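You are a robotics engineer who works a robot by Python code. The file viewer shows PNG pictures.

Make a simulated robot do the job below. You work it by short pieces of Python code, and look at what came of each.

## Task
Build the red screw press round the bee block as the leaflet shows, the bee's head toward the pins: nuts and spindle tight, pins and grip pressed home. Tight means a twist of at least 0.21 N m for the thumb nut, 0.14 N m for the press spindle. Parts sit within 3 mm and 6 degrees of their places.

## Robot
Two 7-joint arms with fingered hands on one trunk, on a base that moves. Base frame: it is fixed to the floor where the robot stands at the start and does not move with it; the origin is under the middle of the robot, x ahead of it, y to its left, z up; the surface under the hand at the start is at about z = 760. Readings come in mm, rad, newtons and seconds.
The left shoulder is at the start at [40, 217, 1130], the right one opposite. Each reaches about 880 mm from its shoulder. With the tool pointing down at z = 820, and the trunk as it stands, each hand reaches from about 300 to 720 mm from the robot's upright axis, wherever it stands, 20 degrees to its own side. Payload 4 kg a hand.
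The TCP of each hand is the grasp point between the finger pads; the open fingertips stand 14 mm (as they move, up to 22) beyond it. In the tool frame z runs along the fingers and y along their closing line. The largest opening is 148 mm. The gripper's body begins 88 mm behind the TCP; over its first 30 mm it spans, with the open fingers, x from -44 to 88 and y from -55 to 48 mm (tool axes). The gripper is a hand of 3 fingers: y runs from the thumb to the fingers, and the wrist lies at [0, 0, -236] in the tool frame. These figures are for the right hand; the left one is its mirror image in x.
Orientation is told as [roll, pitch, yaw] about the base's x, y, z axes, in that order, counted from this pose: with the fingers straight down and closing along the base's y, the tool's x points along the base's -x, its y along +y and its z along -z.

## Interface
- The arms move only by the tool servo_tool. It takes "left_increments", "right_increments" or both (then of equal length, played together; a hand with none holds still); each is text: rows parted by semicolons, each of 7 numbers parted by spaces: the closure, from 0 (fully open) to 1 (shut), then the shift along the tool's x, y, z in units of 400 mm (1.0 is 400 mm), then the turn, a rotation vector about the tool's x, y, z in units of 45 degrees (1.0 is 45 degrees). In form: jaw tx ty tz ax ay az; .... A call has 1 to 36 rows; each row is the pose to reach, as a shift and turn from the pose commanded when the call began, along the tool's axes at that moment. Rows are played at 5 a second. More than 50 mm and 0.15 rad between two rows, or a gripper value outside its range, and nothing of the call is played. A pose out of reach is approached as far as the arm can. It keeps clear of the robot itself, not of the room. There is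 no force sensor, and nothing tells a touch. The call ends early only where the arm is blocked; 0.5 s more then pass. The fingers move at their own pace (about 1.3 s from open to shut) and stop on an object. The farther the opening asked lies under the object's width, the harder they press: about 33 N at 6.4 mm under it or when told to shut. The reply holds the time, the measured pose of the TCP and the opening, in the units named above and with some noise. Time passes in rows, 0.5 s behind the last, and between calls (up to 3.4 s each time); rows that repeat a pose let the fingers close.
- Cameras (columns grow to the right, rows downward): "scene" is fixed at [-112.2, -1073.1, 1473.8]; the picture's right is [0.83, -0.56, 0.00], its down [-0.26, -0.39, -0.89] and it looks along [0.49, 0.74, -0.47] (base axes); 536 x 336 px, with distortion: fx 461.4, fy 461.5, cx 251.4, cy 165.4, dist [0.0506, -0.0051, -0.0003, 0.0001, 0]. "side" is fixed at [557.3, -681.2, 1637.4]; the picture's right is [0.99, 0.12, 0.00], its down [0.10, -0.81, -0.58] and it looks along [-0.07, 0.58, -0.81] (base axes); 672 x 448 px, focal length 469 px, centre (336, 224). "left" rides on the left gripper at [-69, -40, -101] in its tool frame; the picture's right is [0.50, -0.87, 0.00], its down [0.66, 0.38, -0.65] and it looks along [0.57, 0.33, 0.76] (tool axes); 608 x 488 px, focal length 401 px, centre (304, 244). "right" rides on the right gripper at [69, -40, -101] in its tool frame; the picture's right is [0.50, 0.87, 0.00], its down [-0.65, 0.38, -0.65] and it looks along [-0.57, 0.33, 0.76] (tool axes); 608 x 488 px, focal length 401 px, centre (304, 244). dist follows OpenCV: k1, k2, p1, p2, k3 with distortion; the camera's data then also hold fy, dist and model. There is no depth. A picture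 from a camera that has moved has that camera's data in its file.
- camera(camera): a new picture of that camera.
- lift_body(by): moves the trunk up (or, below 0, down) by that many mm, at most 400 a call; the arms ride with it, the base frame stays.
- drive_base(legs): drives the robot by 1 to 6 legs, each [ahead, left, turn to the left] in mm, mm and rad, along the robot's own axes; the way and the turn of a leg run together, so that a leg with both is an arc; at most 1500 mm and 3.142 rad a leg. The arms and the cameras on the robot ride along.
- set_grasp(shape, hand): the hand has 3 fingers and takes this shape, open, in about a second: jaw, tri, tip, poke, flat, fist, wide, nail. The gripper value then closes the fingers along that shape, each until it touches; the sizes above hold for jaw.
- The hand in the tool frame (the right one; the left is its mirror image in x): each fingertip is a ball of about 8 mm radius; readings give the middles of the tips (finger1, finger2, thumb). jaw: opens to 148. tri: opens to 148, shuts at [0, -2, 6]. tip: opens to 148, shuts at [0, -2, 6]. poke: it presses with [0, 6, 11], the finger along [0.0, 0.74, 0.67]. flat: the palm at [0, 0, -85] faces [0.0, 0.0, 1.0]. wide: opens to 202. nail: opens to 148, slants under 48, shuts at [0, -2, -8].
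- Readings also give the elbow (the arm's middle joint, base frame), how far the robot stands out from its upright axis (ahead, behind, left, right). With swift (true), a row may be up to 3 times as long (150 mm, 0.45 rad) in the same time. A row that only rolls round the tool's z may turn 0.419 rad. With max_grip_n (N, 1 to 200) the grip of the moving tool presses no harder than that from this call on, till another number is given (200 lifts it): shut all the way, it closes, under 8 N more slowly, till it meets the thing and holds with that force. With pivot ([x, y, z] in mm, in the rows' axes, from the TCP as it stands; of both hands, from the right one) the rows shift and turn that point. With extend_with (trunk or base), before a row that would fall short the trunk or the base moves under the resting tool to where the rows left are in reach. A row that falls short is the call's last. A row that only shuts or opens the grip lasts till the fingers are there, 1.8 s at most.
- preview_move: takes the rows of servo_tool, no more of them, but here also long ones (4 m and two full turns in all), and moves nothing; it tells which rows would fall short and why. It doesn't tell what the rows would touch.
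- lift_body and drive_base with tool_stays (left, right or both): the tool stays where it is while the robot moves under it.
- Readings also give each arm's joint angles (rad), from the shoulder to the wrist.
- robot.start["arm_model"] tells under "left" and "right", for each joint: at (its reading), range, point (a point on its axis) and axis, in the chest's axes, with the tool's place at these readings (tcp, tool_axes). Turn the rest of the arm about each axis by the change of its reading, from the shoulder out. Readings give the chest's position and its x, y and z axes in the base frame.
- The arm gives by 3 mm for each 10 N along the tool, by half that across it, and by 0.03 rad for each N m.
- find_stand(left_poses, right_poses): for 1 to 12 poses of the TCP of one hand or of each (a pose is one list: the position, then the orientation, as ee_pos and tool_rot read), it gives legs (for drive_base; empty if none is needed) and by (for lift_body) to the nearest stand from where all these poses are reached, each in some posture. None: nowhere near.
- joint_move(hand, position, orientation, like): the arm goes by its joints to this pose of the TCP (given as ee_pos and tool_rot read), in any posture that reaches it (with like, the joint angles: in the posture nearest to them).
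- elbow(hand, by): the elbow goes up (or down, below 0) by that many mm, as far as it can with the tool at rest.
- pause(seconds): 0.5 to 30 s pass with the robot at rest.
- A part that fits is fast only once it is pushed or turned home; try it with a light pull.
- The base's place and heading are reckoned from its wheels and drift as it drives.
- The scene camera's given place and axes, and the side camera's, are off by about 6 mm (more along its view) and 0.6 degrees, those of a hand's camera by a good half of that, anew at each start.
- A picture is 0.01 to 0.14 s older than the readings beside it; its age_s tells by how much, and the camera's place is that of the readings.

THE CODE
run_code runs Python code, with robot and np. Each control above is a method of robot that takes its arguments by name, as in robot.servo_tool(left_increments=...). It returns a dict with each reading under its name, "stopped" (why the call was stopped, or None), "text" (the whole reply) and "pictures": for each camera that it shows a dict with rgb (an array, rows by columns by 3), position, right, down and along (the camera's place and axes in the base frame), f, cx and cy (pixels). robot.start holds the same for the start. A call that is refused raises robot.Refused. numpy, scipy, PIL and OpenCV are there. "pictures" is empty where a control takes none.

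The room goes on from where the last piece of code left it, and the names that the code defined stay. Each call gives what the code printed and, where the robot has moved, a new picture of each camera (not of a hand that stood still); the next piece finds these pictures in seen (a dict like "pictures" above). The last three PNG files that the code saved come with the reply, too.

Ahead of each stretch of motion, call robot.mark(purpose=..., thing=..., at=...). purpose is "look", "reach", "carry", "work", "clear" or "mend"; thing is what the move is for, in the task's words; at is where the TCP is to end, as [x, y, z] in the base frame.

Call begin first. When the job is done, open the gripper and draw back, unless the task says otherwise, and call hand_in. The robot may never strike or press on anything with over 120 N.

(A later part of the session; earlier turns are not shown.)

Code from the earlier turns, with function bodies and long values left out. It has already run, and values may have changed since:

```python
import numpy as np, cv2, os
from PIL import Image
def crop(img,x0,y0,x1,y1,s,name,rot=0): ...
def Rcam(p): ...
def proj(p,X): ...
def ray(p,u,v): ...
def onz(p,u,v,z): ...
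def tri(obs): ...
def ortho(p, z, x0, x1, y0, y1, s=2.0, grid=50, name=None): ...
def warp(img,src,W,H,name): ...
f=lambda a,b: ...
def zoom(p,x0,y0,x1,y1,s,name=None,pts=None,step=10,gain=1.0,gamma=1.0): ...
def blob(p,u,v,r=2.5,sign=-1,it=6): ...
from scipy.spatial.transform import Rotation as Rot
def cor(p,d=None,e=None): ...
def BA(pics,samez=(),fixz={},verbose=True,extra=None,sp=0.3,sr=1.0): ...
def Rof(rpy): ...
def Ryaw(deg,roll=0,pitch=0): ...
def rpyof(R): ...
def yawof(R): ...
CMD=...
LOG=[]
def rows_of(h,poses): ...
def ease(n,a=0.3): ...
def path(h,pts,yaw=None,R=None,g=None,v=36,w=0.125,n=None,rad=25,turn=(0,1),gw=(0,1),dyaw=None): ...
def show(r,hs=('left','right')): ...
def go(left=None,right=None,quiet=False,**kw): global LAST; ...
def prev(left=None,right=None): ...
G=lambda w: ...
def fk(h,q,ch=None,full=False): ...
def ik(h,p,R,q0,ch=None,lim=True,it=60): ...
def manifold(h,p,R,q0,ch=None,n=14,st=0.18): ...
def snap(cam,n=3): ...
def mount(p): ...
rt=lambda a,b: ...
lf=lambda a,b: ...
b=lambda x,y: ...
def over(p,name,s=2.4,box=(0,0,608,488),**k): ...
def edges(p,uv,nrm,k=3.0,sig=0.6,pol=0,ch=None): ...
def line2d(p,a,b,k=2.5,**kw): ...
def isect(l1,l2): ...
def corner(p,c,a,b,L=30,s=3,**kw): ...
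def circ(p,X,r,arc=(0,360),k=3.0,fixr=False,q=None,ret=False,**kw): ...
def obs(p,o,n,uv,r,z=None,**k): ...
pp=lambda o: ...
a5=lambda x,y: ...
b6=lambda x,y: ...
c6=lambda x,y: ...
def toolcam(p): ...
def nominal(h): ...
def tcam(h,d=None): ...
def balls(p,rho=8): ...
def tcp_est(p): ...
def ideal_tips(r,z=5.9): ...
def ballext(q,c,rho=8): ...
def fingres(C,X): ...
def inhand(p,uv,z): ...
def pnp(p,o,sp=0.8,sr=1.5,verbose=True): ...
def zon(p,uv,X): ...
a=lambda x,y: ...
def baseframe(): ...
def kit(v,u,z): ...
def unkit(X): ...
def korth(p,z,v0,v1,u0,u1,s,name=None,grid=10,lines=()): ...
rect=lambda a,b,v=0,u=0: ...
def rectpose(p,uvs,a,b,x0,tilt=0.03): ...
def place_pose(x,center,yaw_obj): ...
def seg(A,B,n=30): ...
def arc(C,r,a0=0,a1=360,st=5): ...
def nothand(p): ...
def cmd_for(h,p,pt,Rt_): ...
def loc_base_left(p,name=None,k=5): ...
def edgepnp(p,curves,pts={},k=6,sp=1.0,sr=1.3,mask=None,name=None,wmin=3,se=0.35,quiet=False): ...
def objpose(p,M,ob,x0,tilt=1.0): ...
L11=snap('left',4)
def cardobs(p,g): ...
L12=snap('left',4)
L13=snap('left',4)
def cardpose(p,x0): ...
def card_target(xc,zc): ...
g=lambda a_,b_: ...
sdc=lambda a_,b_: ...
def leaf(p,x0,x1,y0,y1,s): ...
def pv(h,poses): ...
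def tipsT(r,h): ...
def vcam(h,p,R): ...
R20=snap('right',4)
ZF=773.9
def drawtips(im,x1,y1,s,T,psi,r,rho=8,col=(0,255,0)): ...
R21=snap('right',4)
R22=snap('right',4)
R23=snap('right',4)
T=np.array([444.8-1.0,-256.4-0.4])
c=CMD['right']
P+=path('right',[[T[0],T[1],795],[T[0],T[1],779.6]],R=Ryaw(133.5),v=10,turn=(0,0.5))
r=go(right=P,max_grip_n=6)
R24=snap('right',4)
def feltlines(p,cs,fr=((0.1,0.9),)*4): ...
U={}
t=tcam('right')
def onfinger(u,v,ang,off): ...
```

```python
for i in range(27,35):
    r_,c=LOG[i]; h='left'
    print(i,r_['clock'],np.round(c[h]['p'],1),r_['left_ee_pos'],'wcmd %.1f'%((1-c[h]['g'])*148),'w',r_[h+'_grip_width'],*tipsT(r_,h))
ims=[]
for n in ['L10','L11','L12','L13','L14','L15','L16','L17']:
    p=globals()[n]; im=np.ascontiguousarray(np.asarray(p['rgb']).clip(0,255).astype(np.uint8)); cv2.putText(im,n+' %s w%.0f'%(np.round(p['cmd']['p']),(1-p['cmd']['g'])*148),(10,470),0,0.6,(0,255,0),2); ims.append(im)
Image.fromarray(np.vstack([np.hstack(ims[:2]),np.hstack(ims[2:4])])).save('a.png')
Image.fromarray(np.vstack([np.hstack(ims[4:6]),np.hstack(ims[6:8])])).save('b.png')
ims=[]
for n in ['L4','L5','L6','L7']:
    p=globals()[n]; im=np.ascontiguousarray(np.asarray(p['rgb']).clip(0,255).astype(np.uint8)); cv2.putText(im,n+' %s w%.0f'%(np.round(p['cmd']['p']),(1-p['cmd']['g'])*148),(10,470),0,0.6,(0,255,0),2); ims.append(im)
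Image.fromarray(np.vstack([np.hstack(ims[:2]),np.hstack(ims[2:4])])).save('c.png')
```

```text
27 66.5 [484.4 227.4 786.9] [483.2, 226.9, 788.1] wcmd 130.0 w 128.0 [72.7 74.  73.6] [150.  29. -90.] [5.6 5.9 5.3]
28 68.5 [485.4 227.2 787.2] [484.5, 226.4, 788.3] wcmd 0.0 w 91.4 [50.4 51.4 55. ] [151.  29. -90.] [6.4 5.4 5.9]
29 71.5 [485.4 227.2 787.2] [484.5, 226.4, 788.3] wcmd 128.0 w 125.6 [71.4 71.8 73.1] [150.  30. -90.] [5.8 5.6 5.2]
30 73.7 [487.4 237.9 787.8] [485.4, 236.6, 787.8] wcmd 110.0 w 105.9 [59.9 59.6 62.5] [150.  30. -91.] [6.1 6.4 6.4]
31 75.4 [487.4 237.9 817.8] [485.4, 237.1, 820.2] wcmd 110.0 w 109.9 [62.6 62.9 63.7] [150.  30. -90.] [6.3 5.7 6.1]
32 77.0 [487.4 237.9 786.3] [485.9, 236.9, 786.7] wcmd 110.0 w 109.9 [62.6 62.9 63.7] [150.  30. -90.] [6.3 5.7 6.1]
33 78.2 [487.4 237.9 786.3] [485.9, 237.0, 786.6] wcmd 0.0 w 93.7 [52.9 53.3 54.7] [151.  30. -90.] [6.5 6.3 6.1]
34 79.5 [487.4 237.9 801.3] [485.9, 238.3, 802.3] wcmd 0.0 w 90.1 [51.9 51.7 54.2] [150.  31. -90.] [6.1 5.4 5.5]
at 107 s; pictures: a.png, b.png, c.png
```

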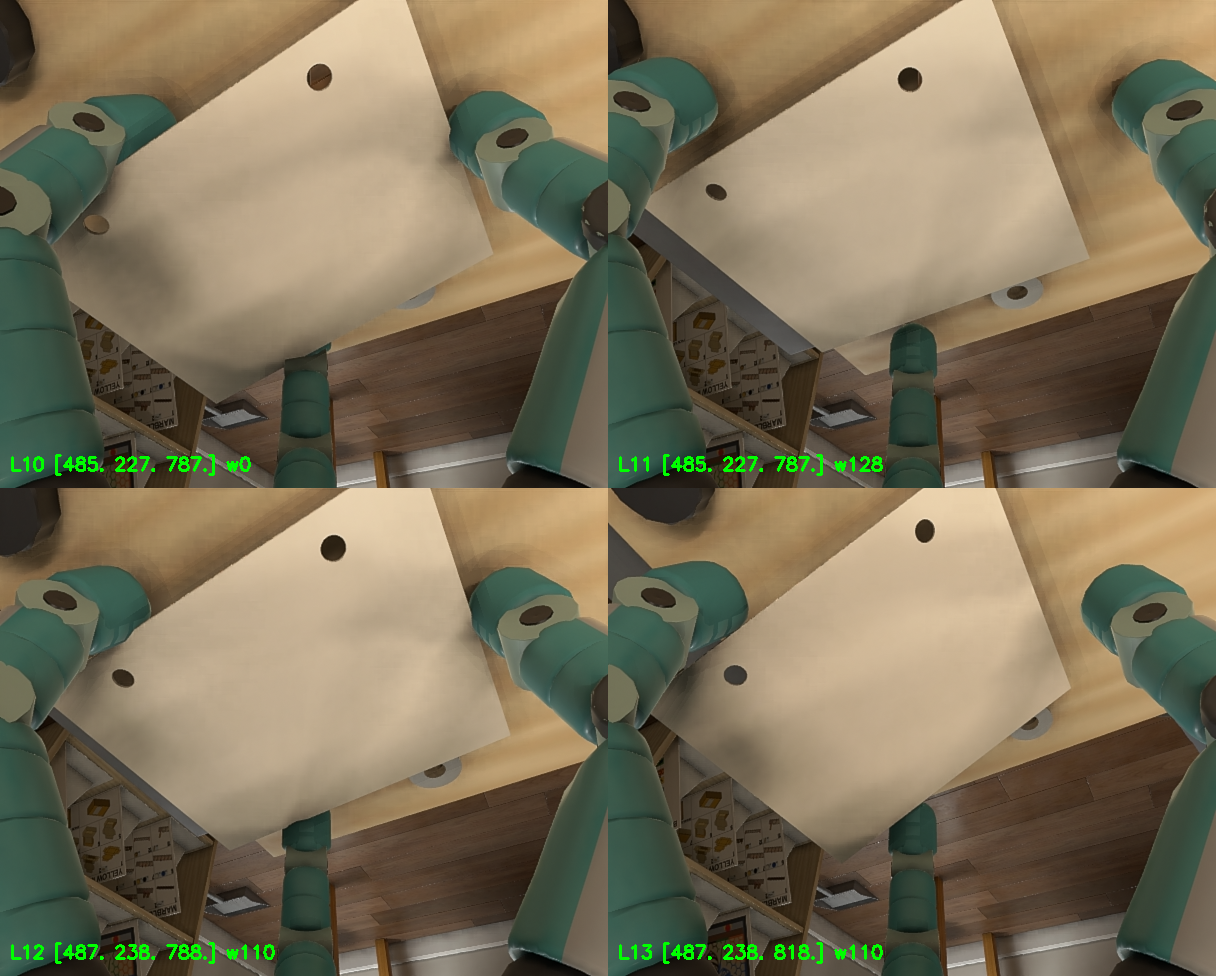

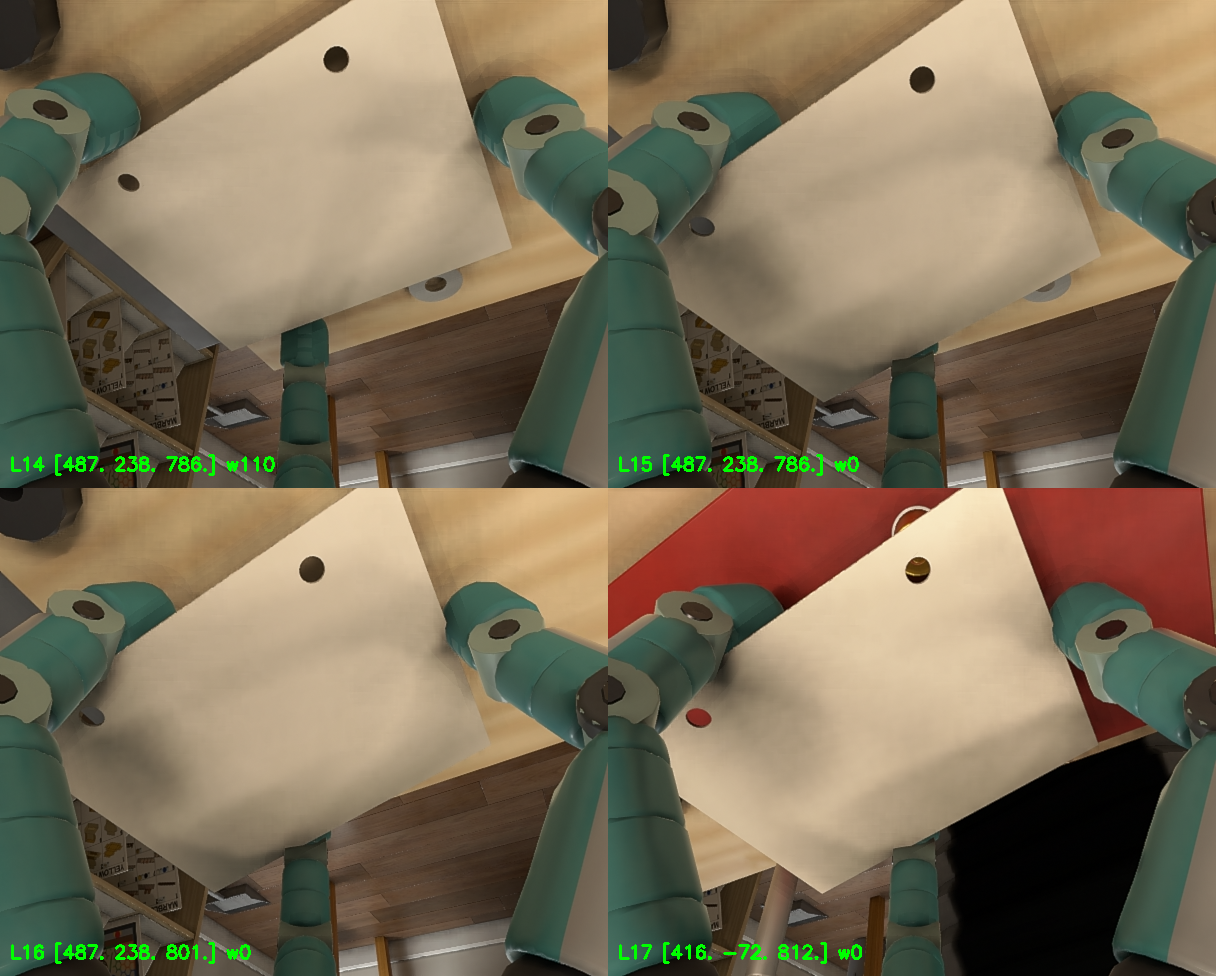

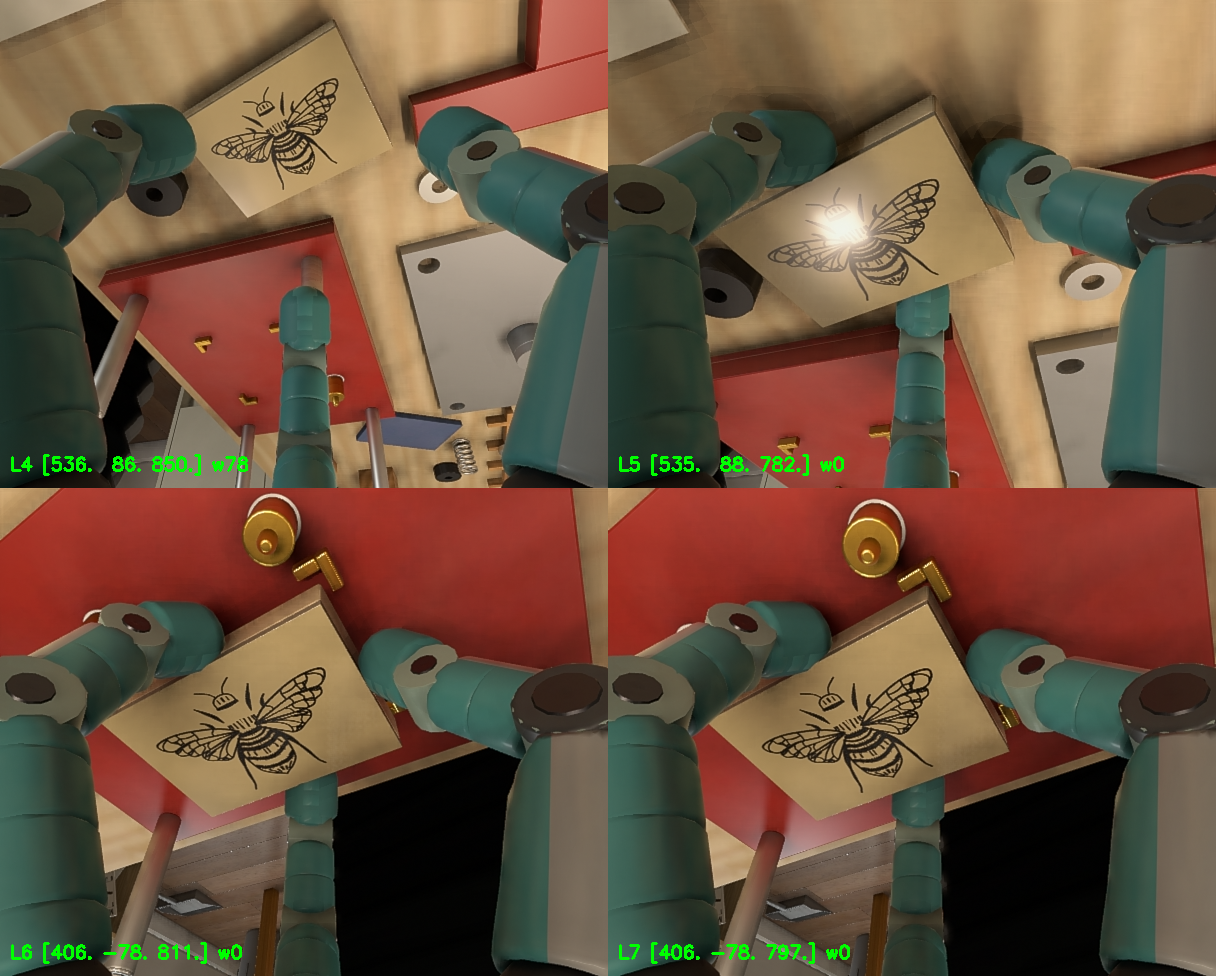

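```python
U['R21']=feltlines(R21,[(137,258),(283,312),(428,137),(236,22)],((.1,.85),(.15,.9),(.1,.9),(.05,.35)))
t=tcam('right')
for n,p in (('R21',R21),('R24',R24)):
    x,res=rectpose(p,U[n],44,30,[0,-12,9,0,0,0],tilt=0.1) if False else (None,None)
    best=None
    for perm in ([0,1,2,3],[3,2,1,0],[1,2,3,0],[0,3,2,1],[2,3,0,1],[1,0,3,2],[3,0,1,2],[2,1,0,3]):
        x,res=rectpose(p,[U[n][i] for i in perm],44,30,[0,-12,9,0,0,0],tilt=0.1)
        if abs(x[3])<1 and (best is None or np.abs(res).sum()<np.abs(best[1]).sum()): best=(x,res,perm)
    x,res,perm=best; print(n,x[:3],np.degrees(x[3:]),res,perm)
    Rm=Rot.from_euler('zyx',x[3:])
    for tp in p['tips']:
        l=Rm.inv().apply(tp-x[:3]); cl=np.clip(l,[-44,-30,0],[44,30,5]); print('  tip',tp,'in felt frame',np.round(l,1),'dist',round(np.linalg.norm(l-cl),1))
zoom(R21,100,100,500,380,3,'a.png',balls(R21)+list(U['R21']))
```

```text
R21 [ -0.3  -10.89   8.93] [-0.    0.38  1.3 ] [-3.6  5.4  0.4 -5.   1.4  3.5  2.8 -2.9  0.1  0.2] [2, 3, 0, 1]
  tip [44.  24.6  5.2] in felt frame [44.3 35.4 -4.2] dist 6.9
  tip [-44.2  24.6   5.8] in felt frame [-43.9  35.4  -4.2] dist 6.9
  tip [  0.1 -47.3   5.9] in felt frame [  0.4 -36.5  -2.2] dist 6.8
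R24 [ -0.48 -12.46   9.56] [ 0.14 -0.2   0.22] [ 0.1 -0.  -0.  -0.1  0.4  0.2 -0.5 -0.1 -0.   0. ] [2, 3, 0, 1]
  tip [47.3 28.   6.2] in felt frame [47.9 40.3 -3.7] dist 11.6
  tip [-47.4  27.3   6.3] in felt frame [-46.8  39.9  -3.3] dist 10.8
  tip [  0.2 -54.3   6. ] in felt frame [  0.6 -41.9  -3.4] dist 12.3
at 107 s; pictures: a.png
```

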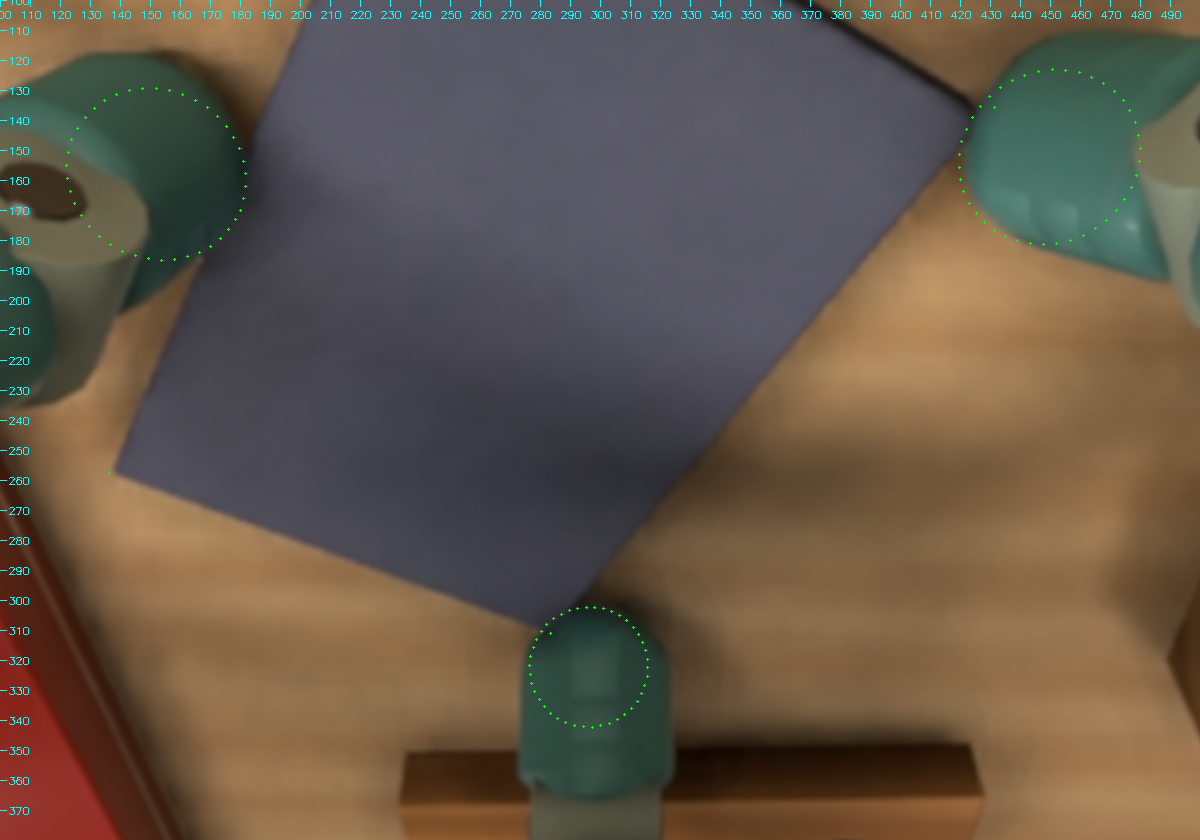

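```python
zoom(L12,0,0,608,488,2,'a.png',balls(L12),step=20); zoom(L13,0,0,608,488,2,'b.png',balls(L13),step=20)
for i in range(4,20):
    r_,c=LOG[i]; h='right'
    print(i,r_['clock'],np.round(c[h]['p'],1),r_['right_ee_pos'],'w',r_[h+'_grip_width'],*tipsT(r_,h))
```

```text
4 15.8 [ 352.3 -220.   795.2] [352.2, -220.4, 795.9] w 11.4 [13.3 10.3 13.4] [ 33. 148. -91.] [4.9 4.  5.2]
5 19.9 [462.7 -37.9 822. ] [464.2, -35.6, 820.9] w 11.1 [13.3 10.3 13.4] [ 33. 148. -91.] [6.9 4.  5.2]
6 21.7 [461.1 -36.5 803. ] [462.0, -34.7, 805.4] w 11.4 [12.3  9.2 13.4] [ 27. 156. -91.] [4.9 4.9 5.2]
7 23.0 [461.1 -36.3 798. ] [461.2, -34.6, 803.3] w 12.3 [12.3  9.  12. ] [ 27. 152. -92.] [4.9 4.4 4. ]
8 24.2 [461.4 -36.3 792. ] [462.5, -33.9, 798.8] w 12.5 [12.3  9.  12. ] [ 27. 152. -92.] [4.9 4.4 4. ]
9 24.9 [461.4 -36.3 788.5] [462.6, -33.8, 798.5] w 12.6 [13.1  9.  12. ] [ 33. 152. -92.] [4.9 4.4 4. ]
10 26.1 [461.4 -36.3 801. ] [462.3, -35.1, 799.9] w 12.0 [12.2  9.  11.4] [ 39. 152. -88.] [5.3 4.4 5.1]
11 27.3 [461.4 -36.3 801. ] [461.6, -35.5, 800.7] w 28.5 [21.8 21.6 22.3] [ 33. 154. -91.] [6.8 5.8 6.1]
12 33.3 [ 340.9 -270.9  795.5] [340.7, -270.9, 796.0] w 30.2 [22.  22.6 23.1] [ 31. 150. -89.] [6.  5.7 5.7]
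13 35.1 [ 340.5 -269.5  795.5] [341.4, -270.0, 795.3] w 11.0 [11.5 12.8 12.1] [ 29. 152. -91.] [5.2 6.3 4.5]
14 38.8 [ 445.9 -106.4  822. ] [447.4, -106.7, 823.2] w 10.2 [11.5 11.8 12.1] [ 29. 153. -91.] [5.2 6.  4.5]
15 40.6 [ 446.2 -105.1  801. ] [446.3, -104.8, 804.4] w 10.2 [11.5 11.5 12.1] [ 29. 149. -91.] [5.2 5.9 4.5]
16 42.1 [ 446.7 -105.6  791. ] [446.4, -105.0, 798.1] w 11.5 [11.4 12.  11.4] [ 27. 149. -88.] [4.9 4.5 4.5]
17 42.6 [ 446.7 -105.6  786.5] [446.4, -104.8, 797.9] w 11.6 [12.6 12.  10.8] [ 33. 149. -90.] [4.2 4.5 4.5]
18 43.7 [ 446.7 -105.6  800.5] [445.9, -106.1, 798.4] w 11.3 [12.3 12.  11.8] [ 29. 149. -90.] [4.5 4.5 5.1]
19 44.5 [ 446.7 -105.6  799.5] [446.6, -105.7, 799.1] w 20.0 [16.  16.3 16.9] [ 30. 149. -89.] [4.8 4.2 4.5]
at 107 s; pictures: a.png, b.png
```

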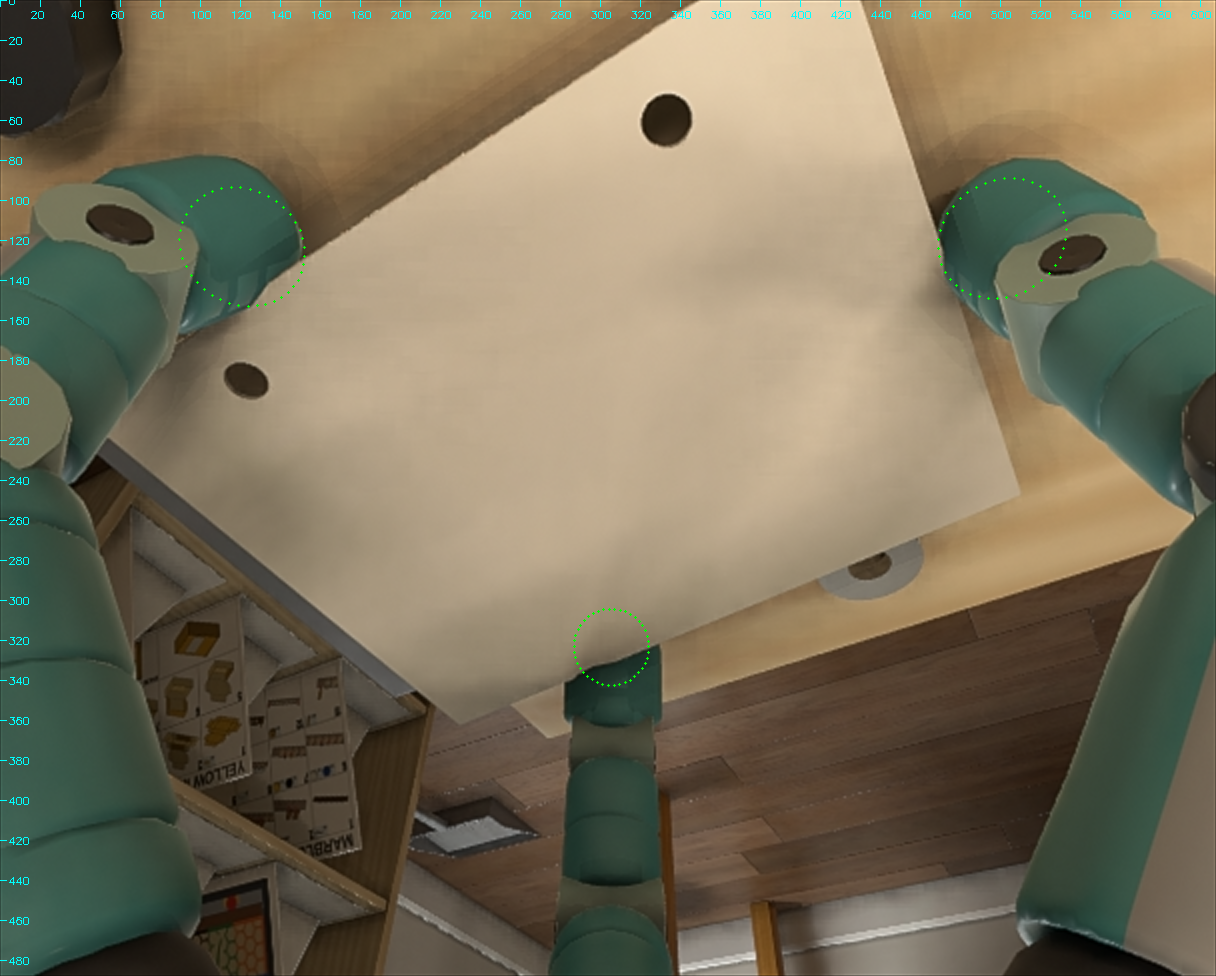

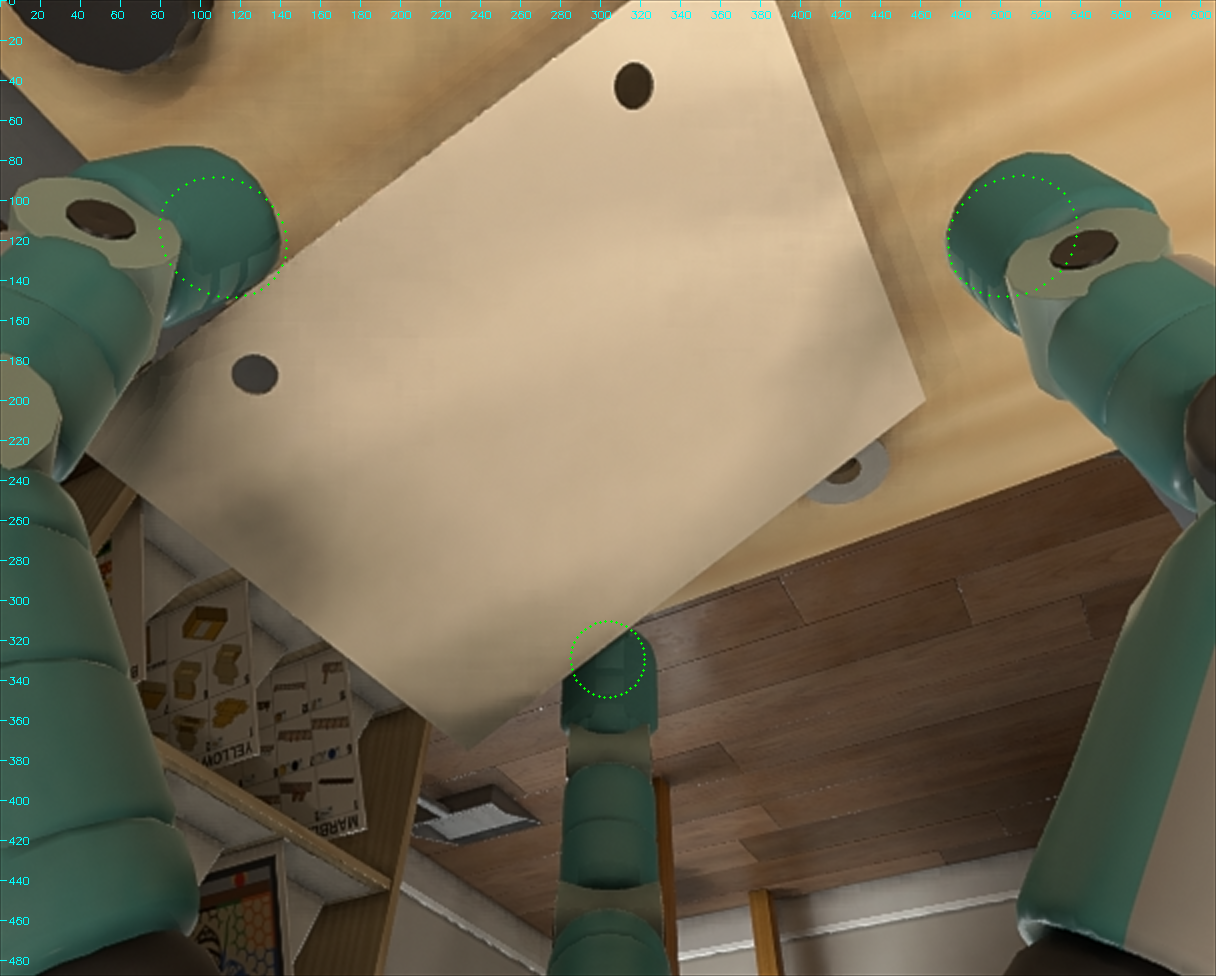

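```python
# left tool frame: thumb at -y; card long axis along y; holes on the -x side
Mc={'h1':(-38.2,-35,0),'h2':(-38.2,35,0),'c1':(47.5,-60,0),'c2':(47.5,60,0)}
for n,p,ob in (('L11',L11,{'h1':(301.5,79),'h2':(108,192),'c1':(481,257),'c2':(212,351)}),('L12',L12,{'h1':(333,60),'h2':(123,190),'c1':(509.5,246.5),'c2':(230,363)}),('L13',L13,{'h1':(316.7,43),'h2':(127,187),'c1':(462.5,199.5),'c2':(234,374.5)})):
    x,res=objpose(p,Mc,ob,[0,0,0,0,0,0]); print(n,x[:3],np.degrees(x[3:]),res)
    Rm=Rot.from_euler('zyx',x[3:])
    for tp in p['tips']:
        l=Rm.inv().apply(tp-x[:3]); print('  tip',tp,'in card frame',np.round(l,1))
```

```text
L11 [-0.09 14.91  4.61] [ 0.32 -0.24 -0.02] [ 0.29  0.19 -0.77 -0.65 -0.59  0.21  1.37  0.35 -0.   -0.  ]
  tip [-61.8  35.7   5.8] in card frame [-61.6  21.1   1.5]
  tip [62.3 35.7  5.6] in card frame [62.5 20.4  0.7]
  tip [  0.2 -73.1   5.2] in card frame [ -0.2 -88.    0.6]
L12 [-0.14  5.25  0.68] [-0.3   0.7  -4.06] [-0.04  0.06  0.1   0.03  0.14 -0.12 -0.25 -0.01  0.   -0.02]
  tip [-51.9  30.    6.1] in card frame [-52.   24.    6.5]
  tip [51.8 29.5  6.4] in card frame [51.7 24.1  8.1]
  tip [ -0.6 -62.5   6.4] in card frame [ -0.1 -68.    0.9]
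L13 [-0.12  6.68 13.23] [ -0.2   -0.33 -23.8 ] [-0.13 -0.21  0.29  0.18  0.06  0.02 -0.29  0.02 -0.   -0.12]
  tip [-54.2  31.4   6.3] in card frame [-54.1  25.2   3.9]
  tip [54.3 31.8  5.7] in card frame [54.3 26.2  2.9]
  tip [ -0.4 -63.7   6.1] in card frame [ -0.3 -61.5 -34.9]
at 107 s; pictures: none, as the robot has not moved
```

```python
robot.mark(purpose='mend',thing='felt',at=[444,-257,815])
r=go(right=path('right',[[T[0],T[1],815]],v=16),max_grip_n=5,quiet=True)
r=robot.set_grasp(shape='nail',hand='right'); LAST=r; CMD['right']['g']=0.0; print(r['text'])
c=CMD['right']; r=go(right=[(c['p'],c['R'],G(84))],max_grip_n=5); print(tipsT(r,'right'))
R25=snap('right',4); zoom(R25,0,0,608,488,2,'a.png',balls(R25),step=20)
sc=snap('scene',6); zoom(sc,215,165,305,240,12,'b.png')
```

```text
clock: 109.4
left_ee_pos: [559.5, 189.8, 949.6]
left_tool_rot: [0.005, 0.003, 1.922]
left_grip_width: 133.5
left_shape: jaw
left_fingertips: [[-65.3, 37.1, 7.4], [64.4, 36.5, 6.1], [0.3, -75.2, 6.1]]
left_joint angles: [1.681, 0.579, -1.567, 1.487, -2.15, 2.009, 0.597]
left_elbow: [359.6, 389.2, 1169.0]
right_ee_pos: [445.6, -257.2, 815.0]
right_tool_rot: [0.004, 0.0, 2.33]
right_grip_width: 144.2
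right_shape: nail
right_fingertips: [[71.0, 40.2, 6.0], [-70.5, 40.4, 5.8], [-0.1, -82.0, 5.8]]
right_joint angles: [1.676, 0.867, -1.983, 1.979, -2.07, 1.471, -0.075]
right_elbow: [295.2, -476.4, 1146.6]
trunk travel left (down, up): [-300.0, 206.0]
robot x, y, heading: [-1.6, -2.5, 0.006]
stands out: [642.0, 276.0, 459.0, 553.0]
chest position: [5.7, -0.1, 1132.1]
chest axes: [[1.0, 0.0, -0.0048], [0.0, 1.0, 0.0004], [0.0048, -0.0004, 1.0]]
right pos [ 445.6 -257.2  814.9] err [ 1.8 -0.4 -0.1] yaw 133.5 rot err mrad [-2.75  2.9  -0.01] width 84.0 tips [[44.0, 25.3, 6.0], [-43.2, 25.4, 6.1], [0.6, -49.5, 6.0]] q [1.676, 0.867, -1.983, 1.979, -2.072, 1.471, -0.075]
(array([50.8, 50.1, 49.5]), array([ 30., 150., -89.]), array([6. , 6.1, 6. ]))
at 111 s; pictures: scene, right, side, a.png, b.png
```

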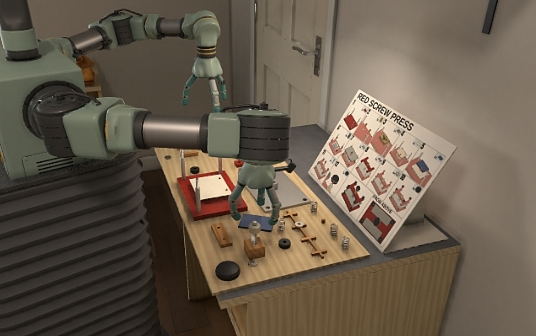

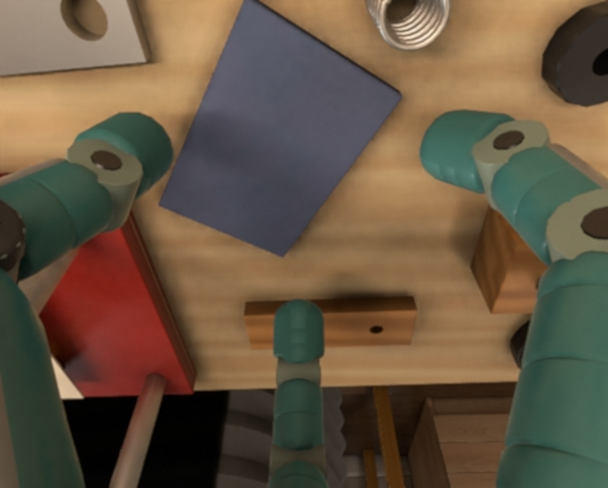

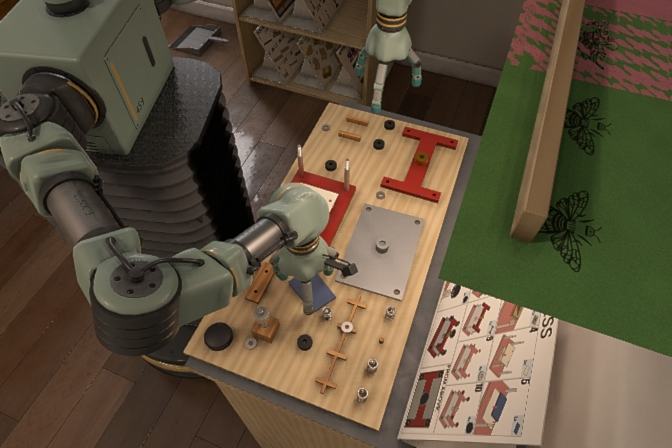

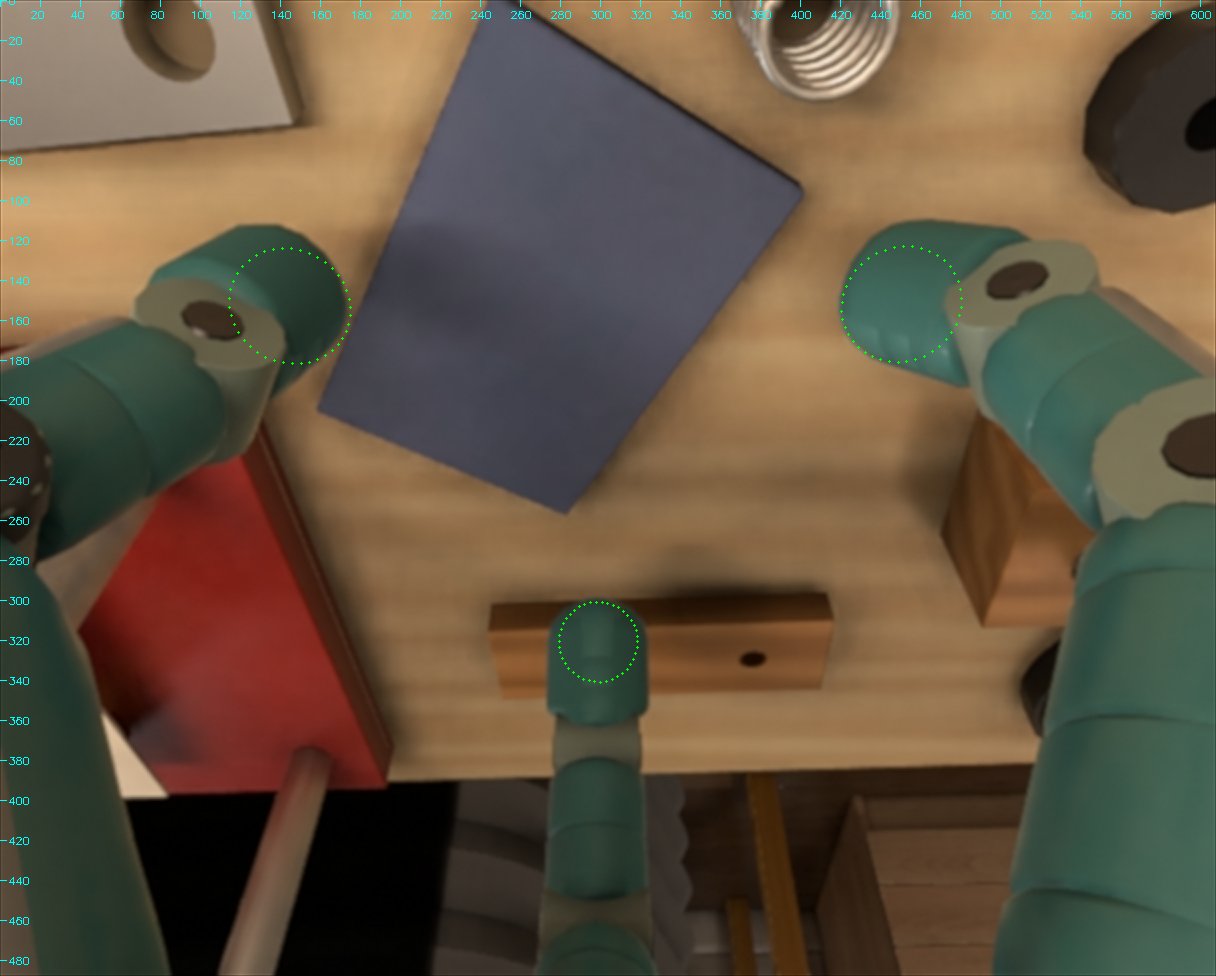

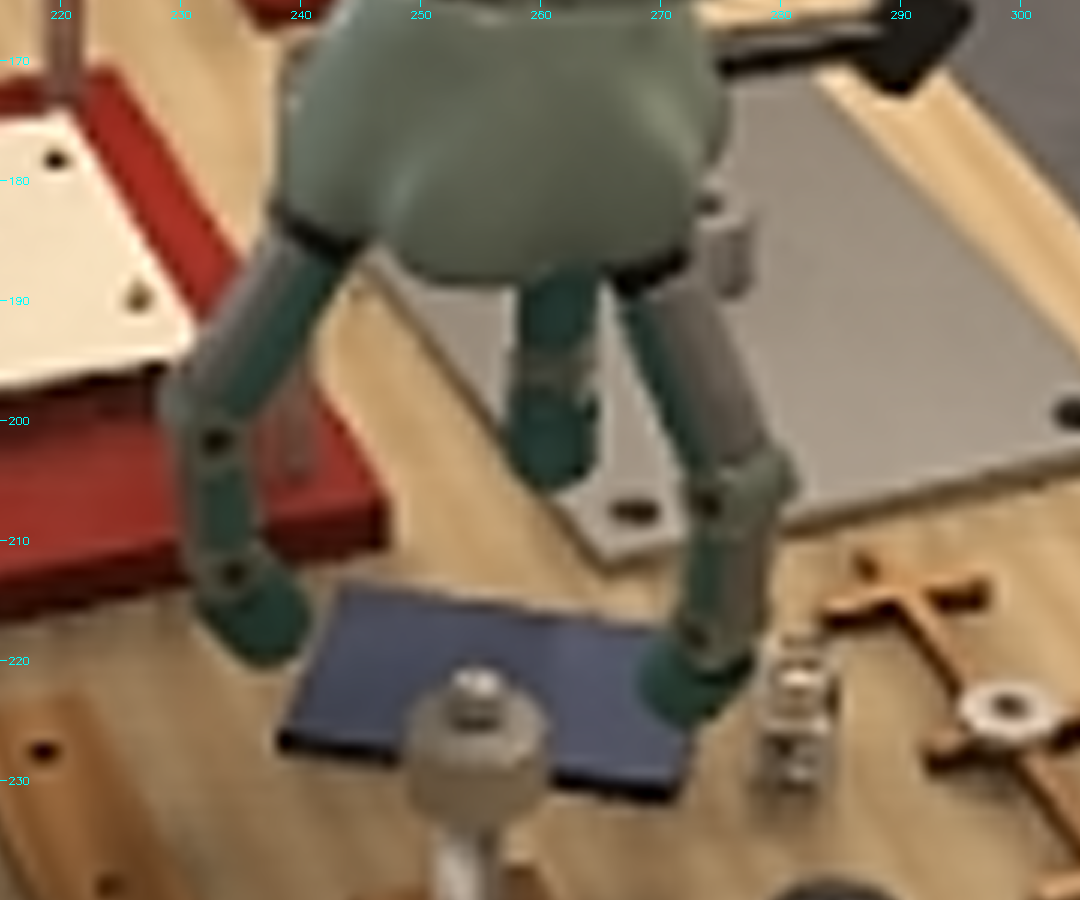

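```python
q=cor(R25); cs=[onz(q,*uv,ZF) for uv in feltlines(R25,[(158,205),(283,257),(402,96),(246,-8)],((.1,.9),(.1,.9),(.1,.8),(.15,.9)))]
FC=np.mean(cs,0)[:2]; print(FC,tcp_est(R25)[0],np.degrees(np.arctan2(*(cs[1]-cs[2])[1::-1])))
tF=np.array([np.cos(np.radians(133.5)),np.sin(np.radians(133.5))])
T=FC+21.5*tF-np.array([1.0,-0.5])
r=go(right=path('right',[[T[0],T[1],805]],R=Ryaw(103.5),g=G(68)),max_grip_n=5); print(tipsT(r,'right'))
R26=snap('right',4); zoom(R26,0,0,608,488,2,'a.png',balls(R26),step=20)
```

```text
[ 454.13 -249.93] [ 446.02 -258.73  815.72] 133.2659480690499
right pos [ 439.  -233.8  806. ] err [0.67 0.03 1.  ] yaw 103.3 rot err mrad [ 4.86  1.16 -3.42] width 68.2 tips [[36.3, 21.2, 4.4], [-36.0, 21.4, 4.1], [0.3, -42.2, 2.8]] q [1.583, 0.841, -1.888, 2.002, -2.143, 1.524, 0.501]
(array([42. , 41.9, 42.2]), array([ 30., 149., -90.]), array([4.4, 4.1, 2.8]))
at 113 s; pictures: scene, right, side, a.png
```

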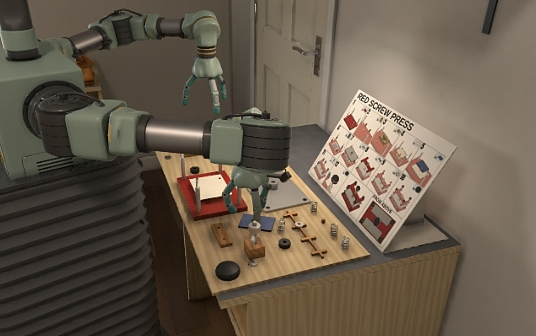

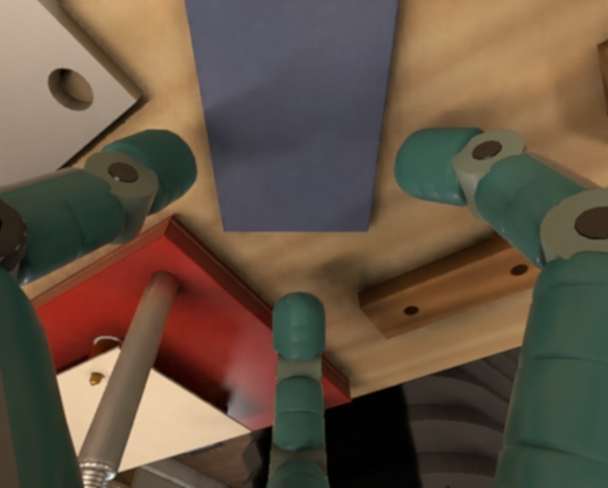

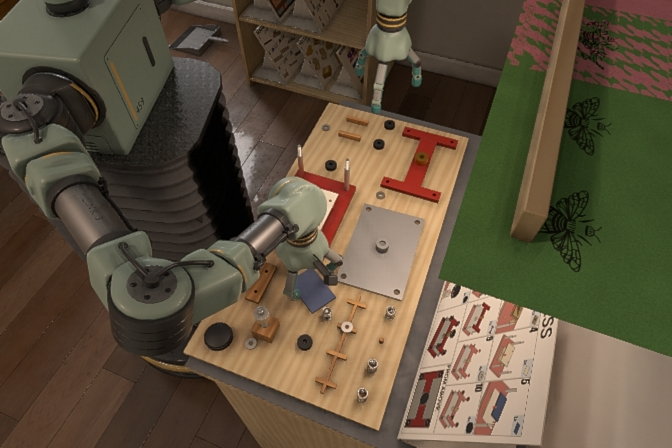

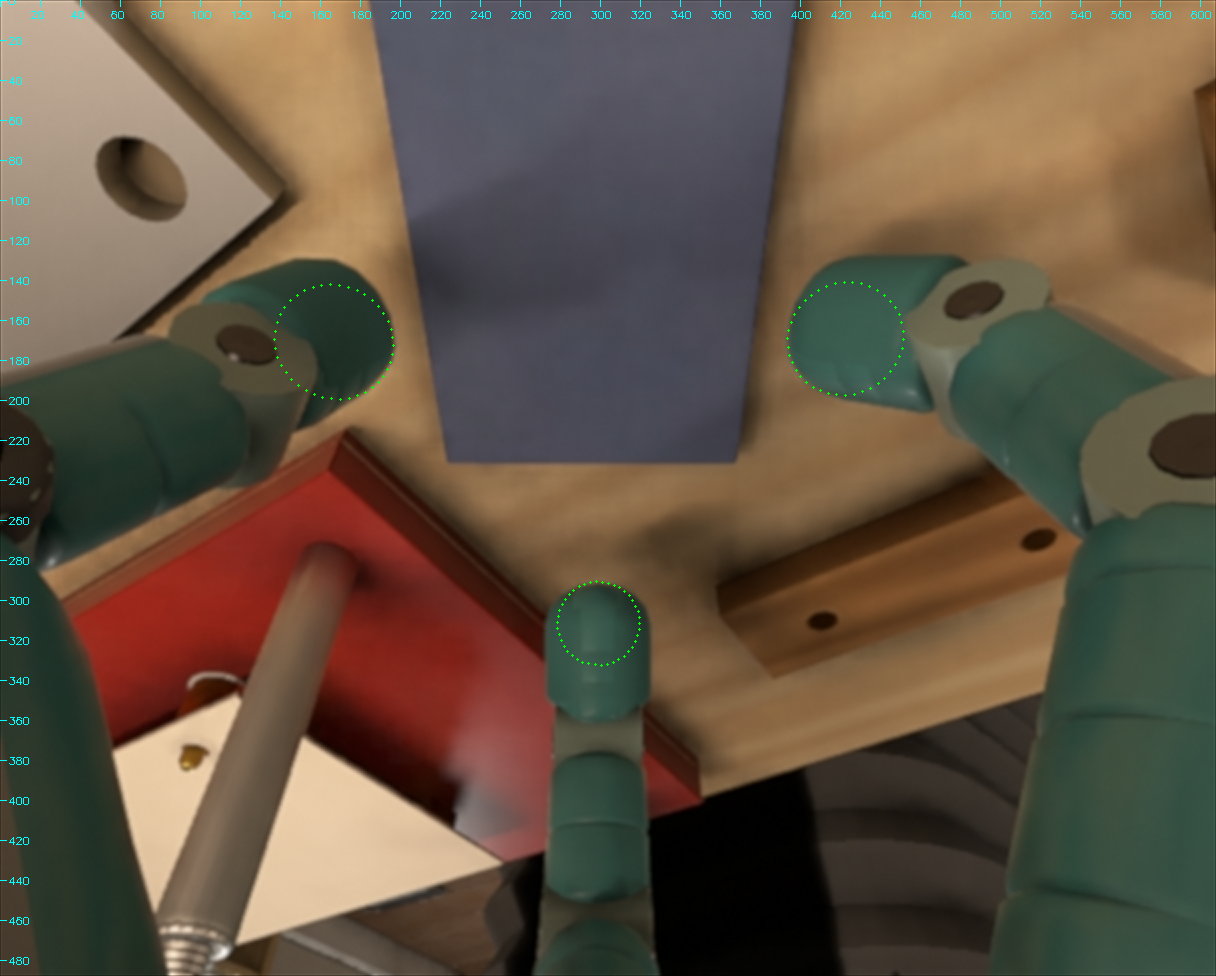

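```python
q=cor(R26)
l1=line2d(R26,(190,20),(221,215)); l2=line2d(R26,(395,20),(370,215)); l3=line2d(R26,(230,231),(360,231))
A=[onz(q,*u,ZF) for u in l1]; B=[onz(q,*u,ZF) for u in l2]; E=[onz(q,*isect(l,l3),ZF) for l in (l1,l2)]
d=(A[1]-A[0])/np.linalg.norm(A[1]-A[0])+(B[1]-B[0])/np.linalg.norm(B[1]-B[0]); d/=np.linalg.norm(d)
FC=(E[0]+E[1])/2-44*d; ang=np.degrees(np.arctan2(d[1],d[0])); t0,R0=tcp_est(R26); print(FC,ang,np.linalg.norm(E[0]-E[1]),t0,yawof(R0),CMD['right']['p'])
Tt=FC+21.5*d; T=(Tt-(t0-CMD['right']['p']))[:2]; print(T)
Rg=Ryaw(ang-30+(103.5-yawof(R0)))@Rot.from_rotvec([0.012,0,0]).as_matrix()
print('thumb z',(Rg@np.array([0,-42,6]))[2],'finger z',(Rg@np.array([36,21,6]))[2])
```

```text
[ 453.56 -249.83  773.9 ] 133.23223108655995 59.888538437119024 [ 439.82 -237.02  806.62] -0.0008393880362874757 [ 438.33 -233.83  805.  ]
[ 437.34 -230.99]
thumb z -5.509429015760158 finger z -6.4013228486266645
at 113 s; pictures: none, as the robot has not moved
```

```python
import types,dis
used={}
def gl(code):
    s=set(i.argval for i in dis.get_instructions(code) if i.opname=='LOAD_GLOBAL')
    for k in code.co_consts:
        if isinstance(k,types.CodeType): s|=gl(k)
    return s
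for k,v in list(globals().items()):
    if isinstance(v,types.FunctionType) and v.__globals__ is globals():
        for n in gl(v.__code__):
            if n in globals() and not isinstance(globals()[n],(types.FunctionType,types.ModuleType,type)): used.setdefault(n,[]).append(k)
print(used)
```

```text
{'CMD': ['snap', 'rows_of', 'path', 'show', 'go'], 'robot': ['snap', 'go', 'prev', 'pv'], 'LAST': ['snap'], 'OFF': ['ortho'], 'CAL': ['cor', 'BA'], 'LM': ['BA', 'over', 'obs', 'pnp', 'baseframe', 'edgepnp', 'loc_base_left', 'card_target'], 'R0': ['Rof', 'rpyof'], 'LOG': ['go'], 'AM': ['fk', 'ik'], 'CH': ['fk'], 'MT': ['tcam'], 'FING': ['fingres'], 'BANG': ['kit', 'unkit', 'korth'], 'BC': ['kit', 'unkit', 'korth'], 'ZB': ['loc_base_left'], 'CARD': ['cardpose', 'card_target'], 'LY': ['leaf'], 'LX': ['leaf'], 'LO': ['leaf'], 't': ['onfinger']}
at 113 s; pictures: none, as the robot has not moved
```

```python
Rt0=R0.copy()
R0=np.diag([-1.,1,-1])
_R0=R0.copy()
def Rof(rpy,_R=_R0): return Rot.from_euler('xyz',rpy).as_matrix()@_R
def rpyof(R,_R=_R0): return Rot.from_matrix(R@_R.T).as_euler('xyz')
print(yawof(Rt0),yawof(CMD['right']['R']),Ryaw(0))
Rg=Ryaw(ang-30+(103.5-yawof(Rt0)))@Rot.from_rotvec([-0.012,0,0]).as_matrix()
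print('thumb z',(Rg@np.array([0,-42,6]))[2],'finger z',(Rg@np.array([36,21,6]))[2],yawof(Rg))
assert abs(yawof(Rg)-103.3)<1
T=np.array([437.6,-232.0])
P=path('right',[[T[0],T[1],795],[T[0],T[1],782.3]],R=Rg,g=G(78),v=9,turn=(0,0.4),gw=(0,0.2))
r=go(right=P,max_grip_n=4); print(tipsT(r,'right'))
R27=snap('right',4); zoom(R27,0,0,608,488,2,'a.png',balls(R27),step=20); print(tcp_est(R27)[0])
```

```text
103.2734504681076 103.5 [[-1.  0.  0.]
 [ 0.  1.  0.]
 [ 0.  0. -1.]]
thumb z -6.503555909271066 finger z -5.74757405314043 103.45878061845235
right pos [ 437.6 -232.3  783.3] err [ 0.  -0.3  1. ] yaw 103.5 rot err mrad [-1.48 -2.41  1.31] width 77.3 tips [[39.5, 22.5, 6.3], [-39.3, 22.6, 4.5], [0.2, -47.9, 5.8]] q [1.538, 0.82, -1.901, 1.977, -2.173, 1.499, 0.517]
(array([45.5, 45.3, 47.9]), array([ 30., 150., -90.]), array([6.3, 4.5, 5.8]))
[ 438.53 -233.17  782.74]
at 114 s; pictures: scene, right, side, a.png
```

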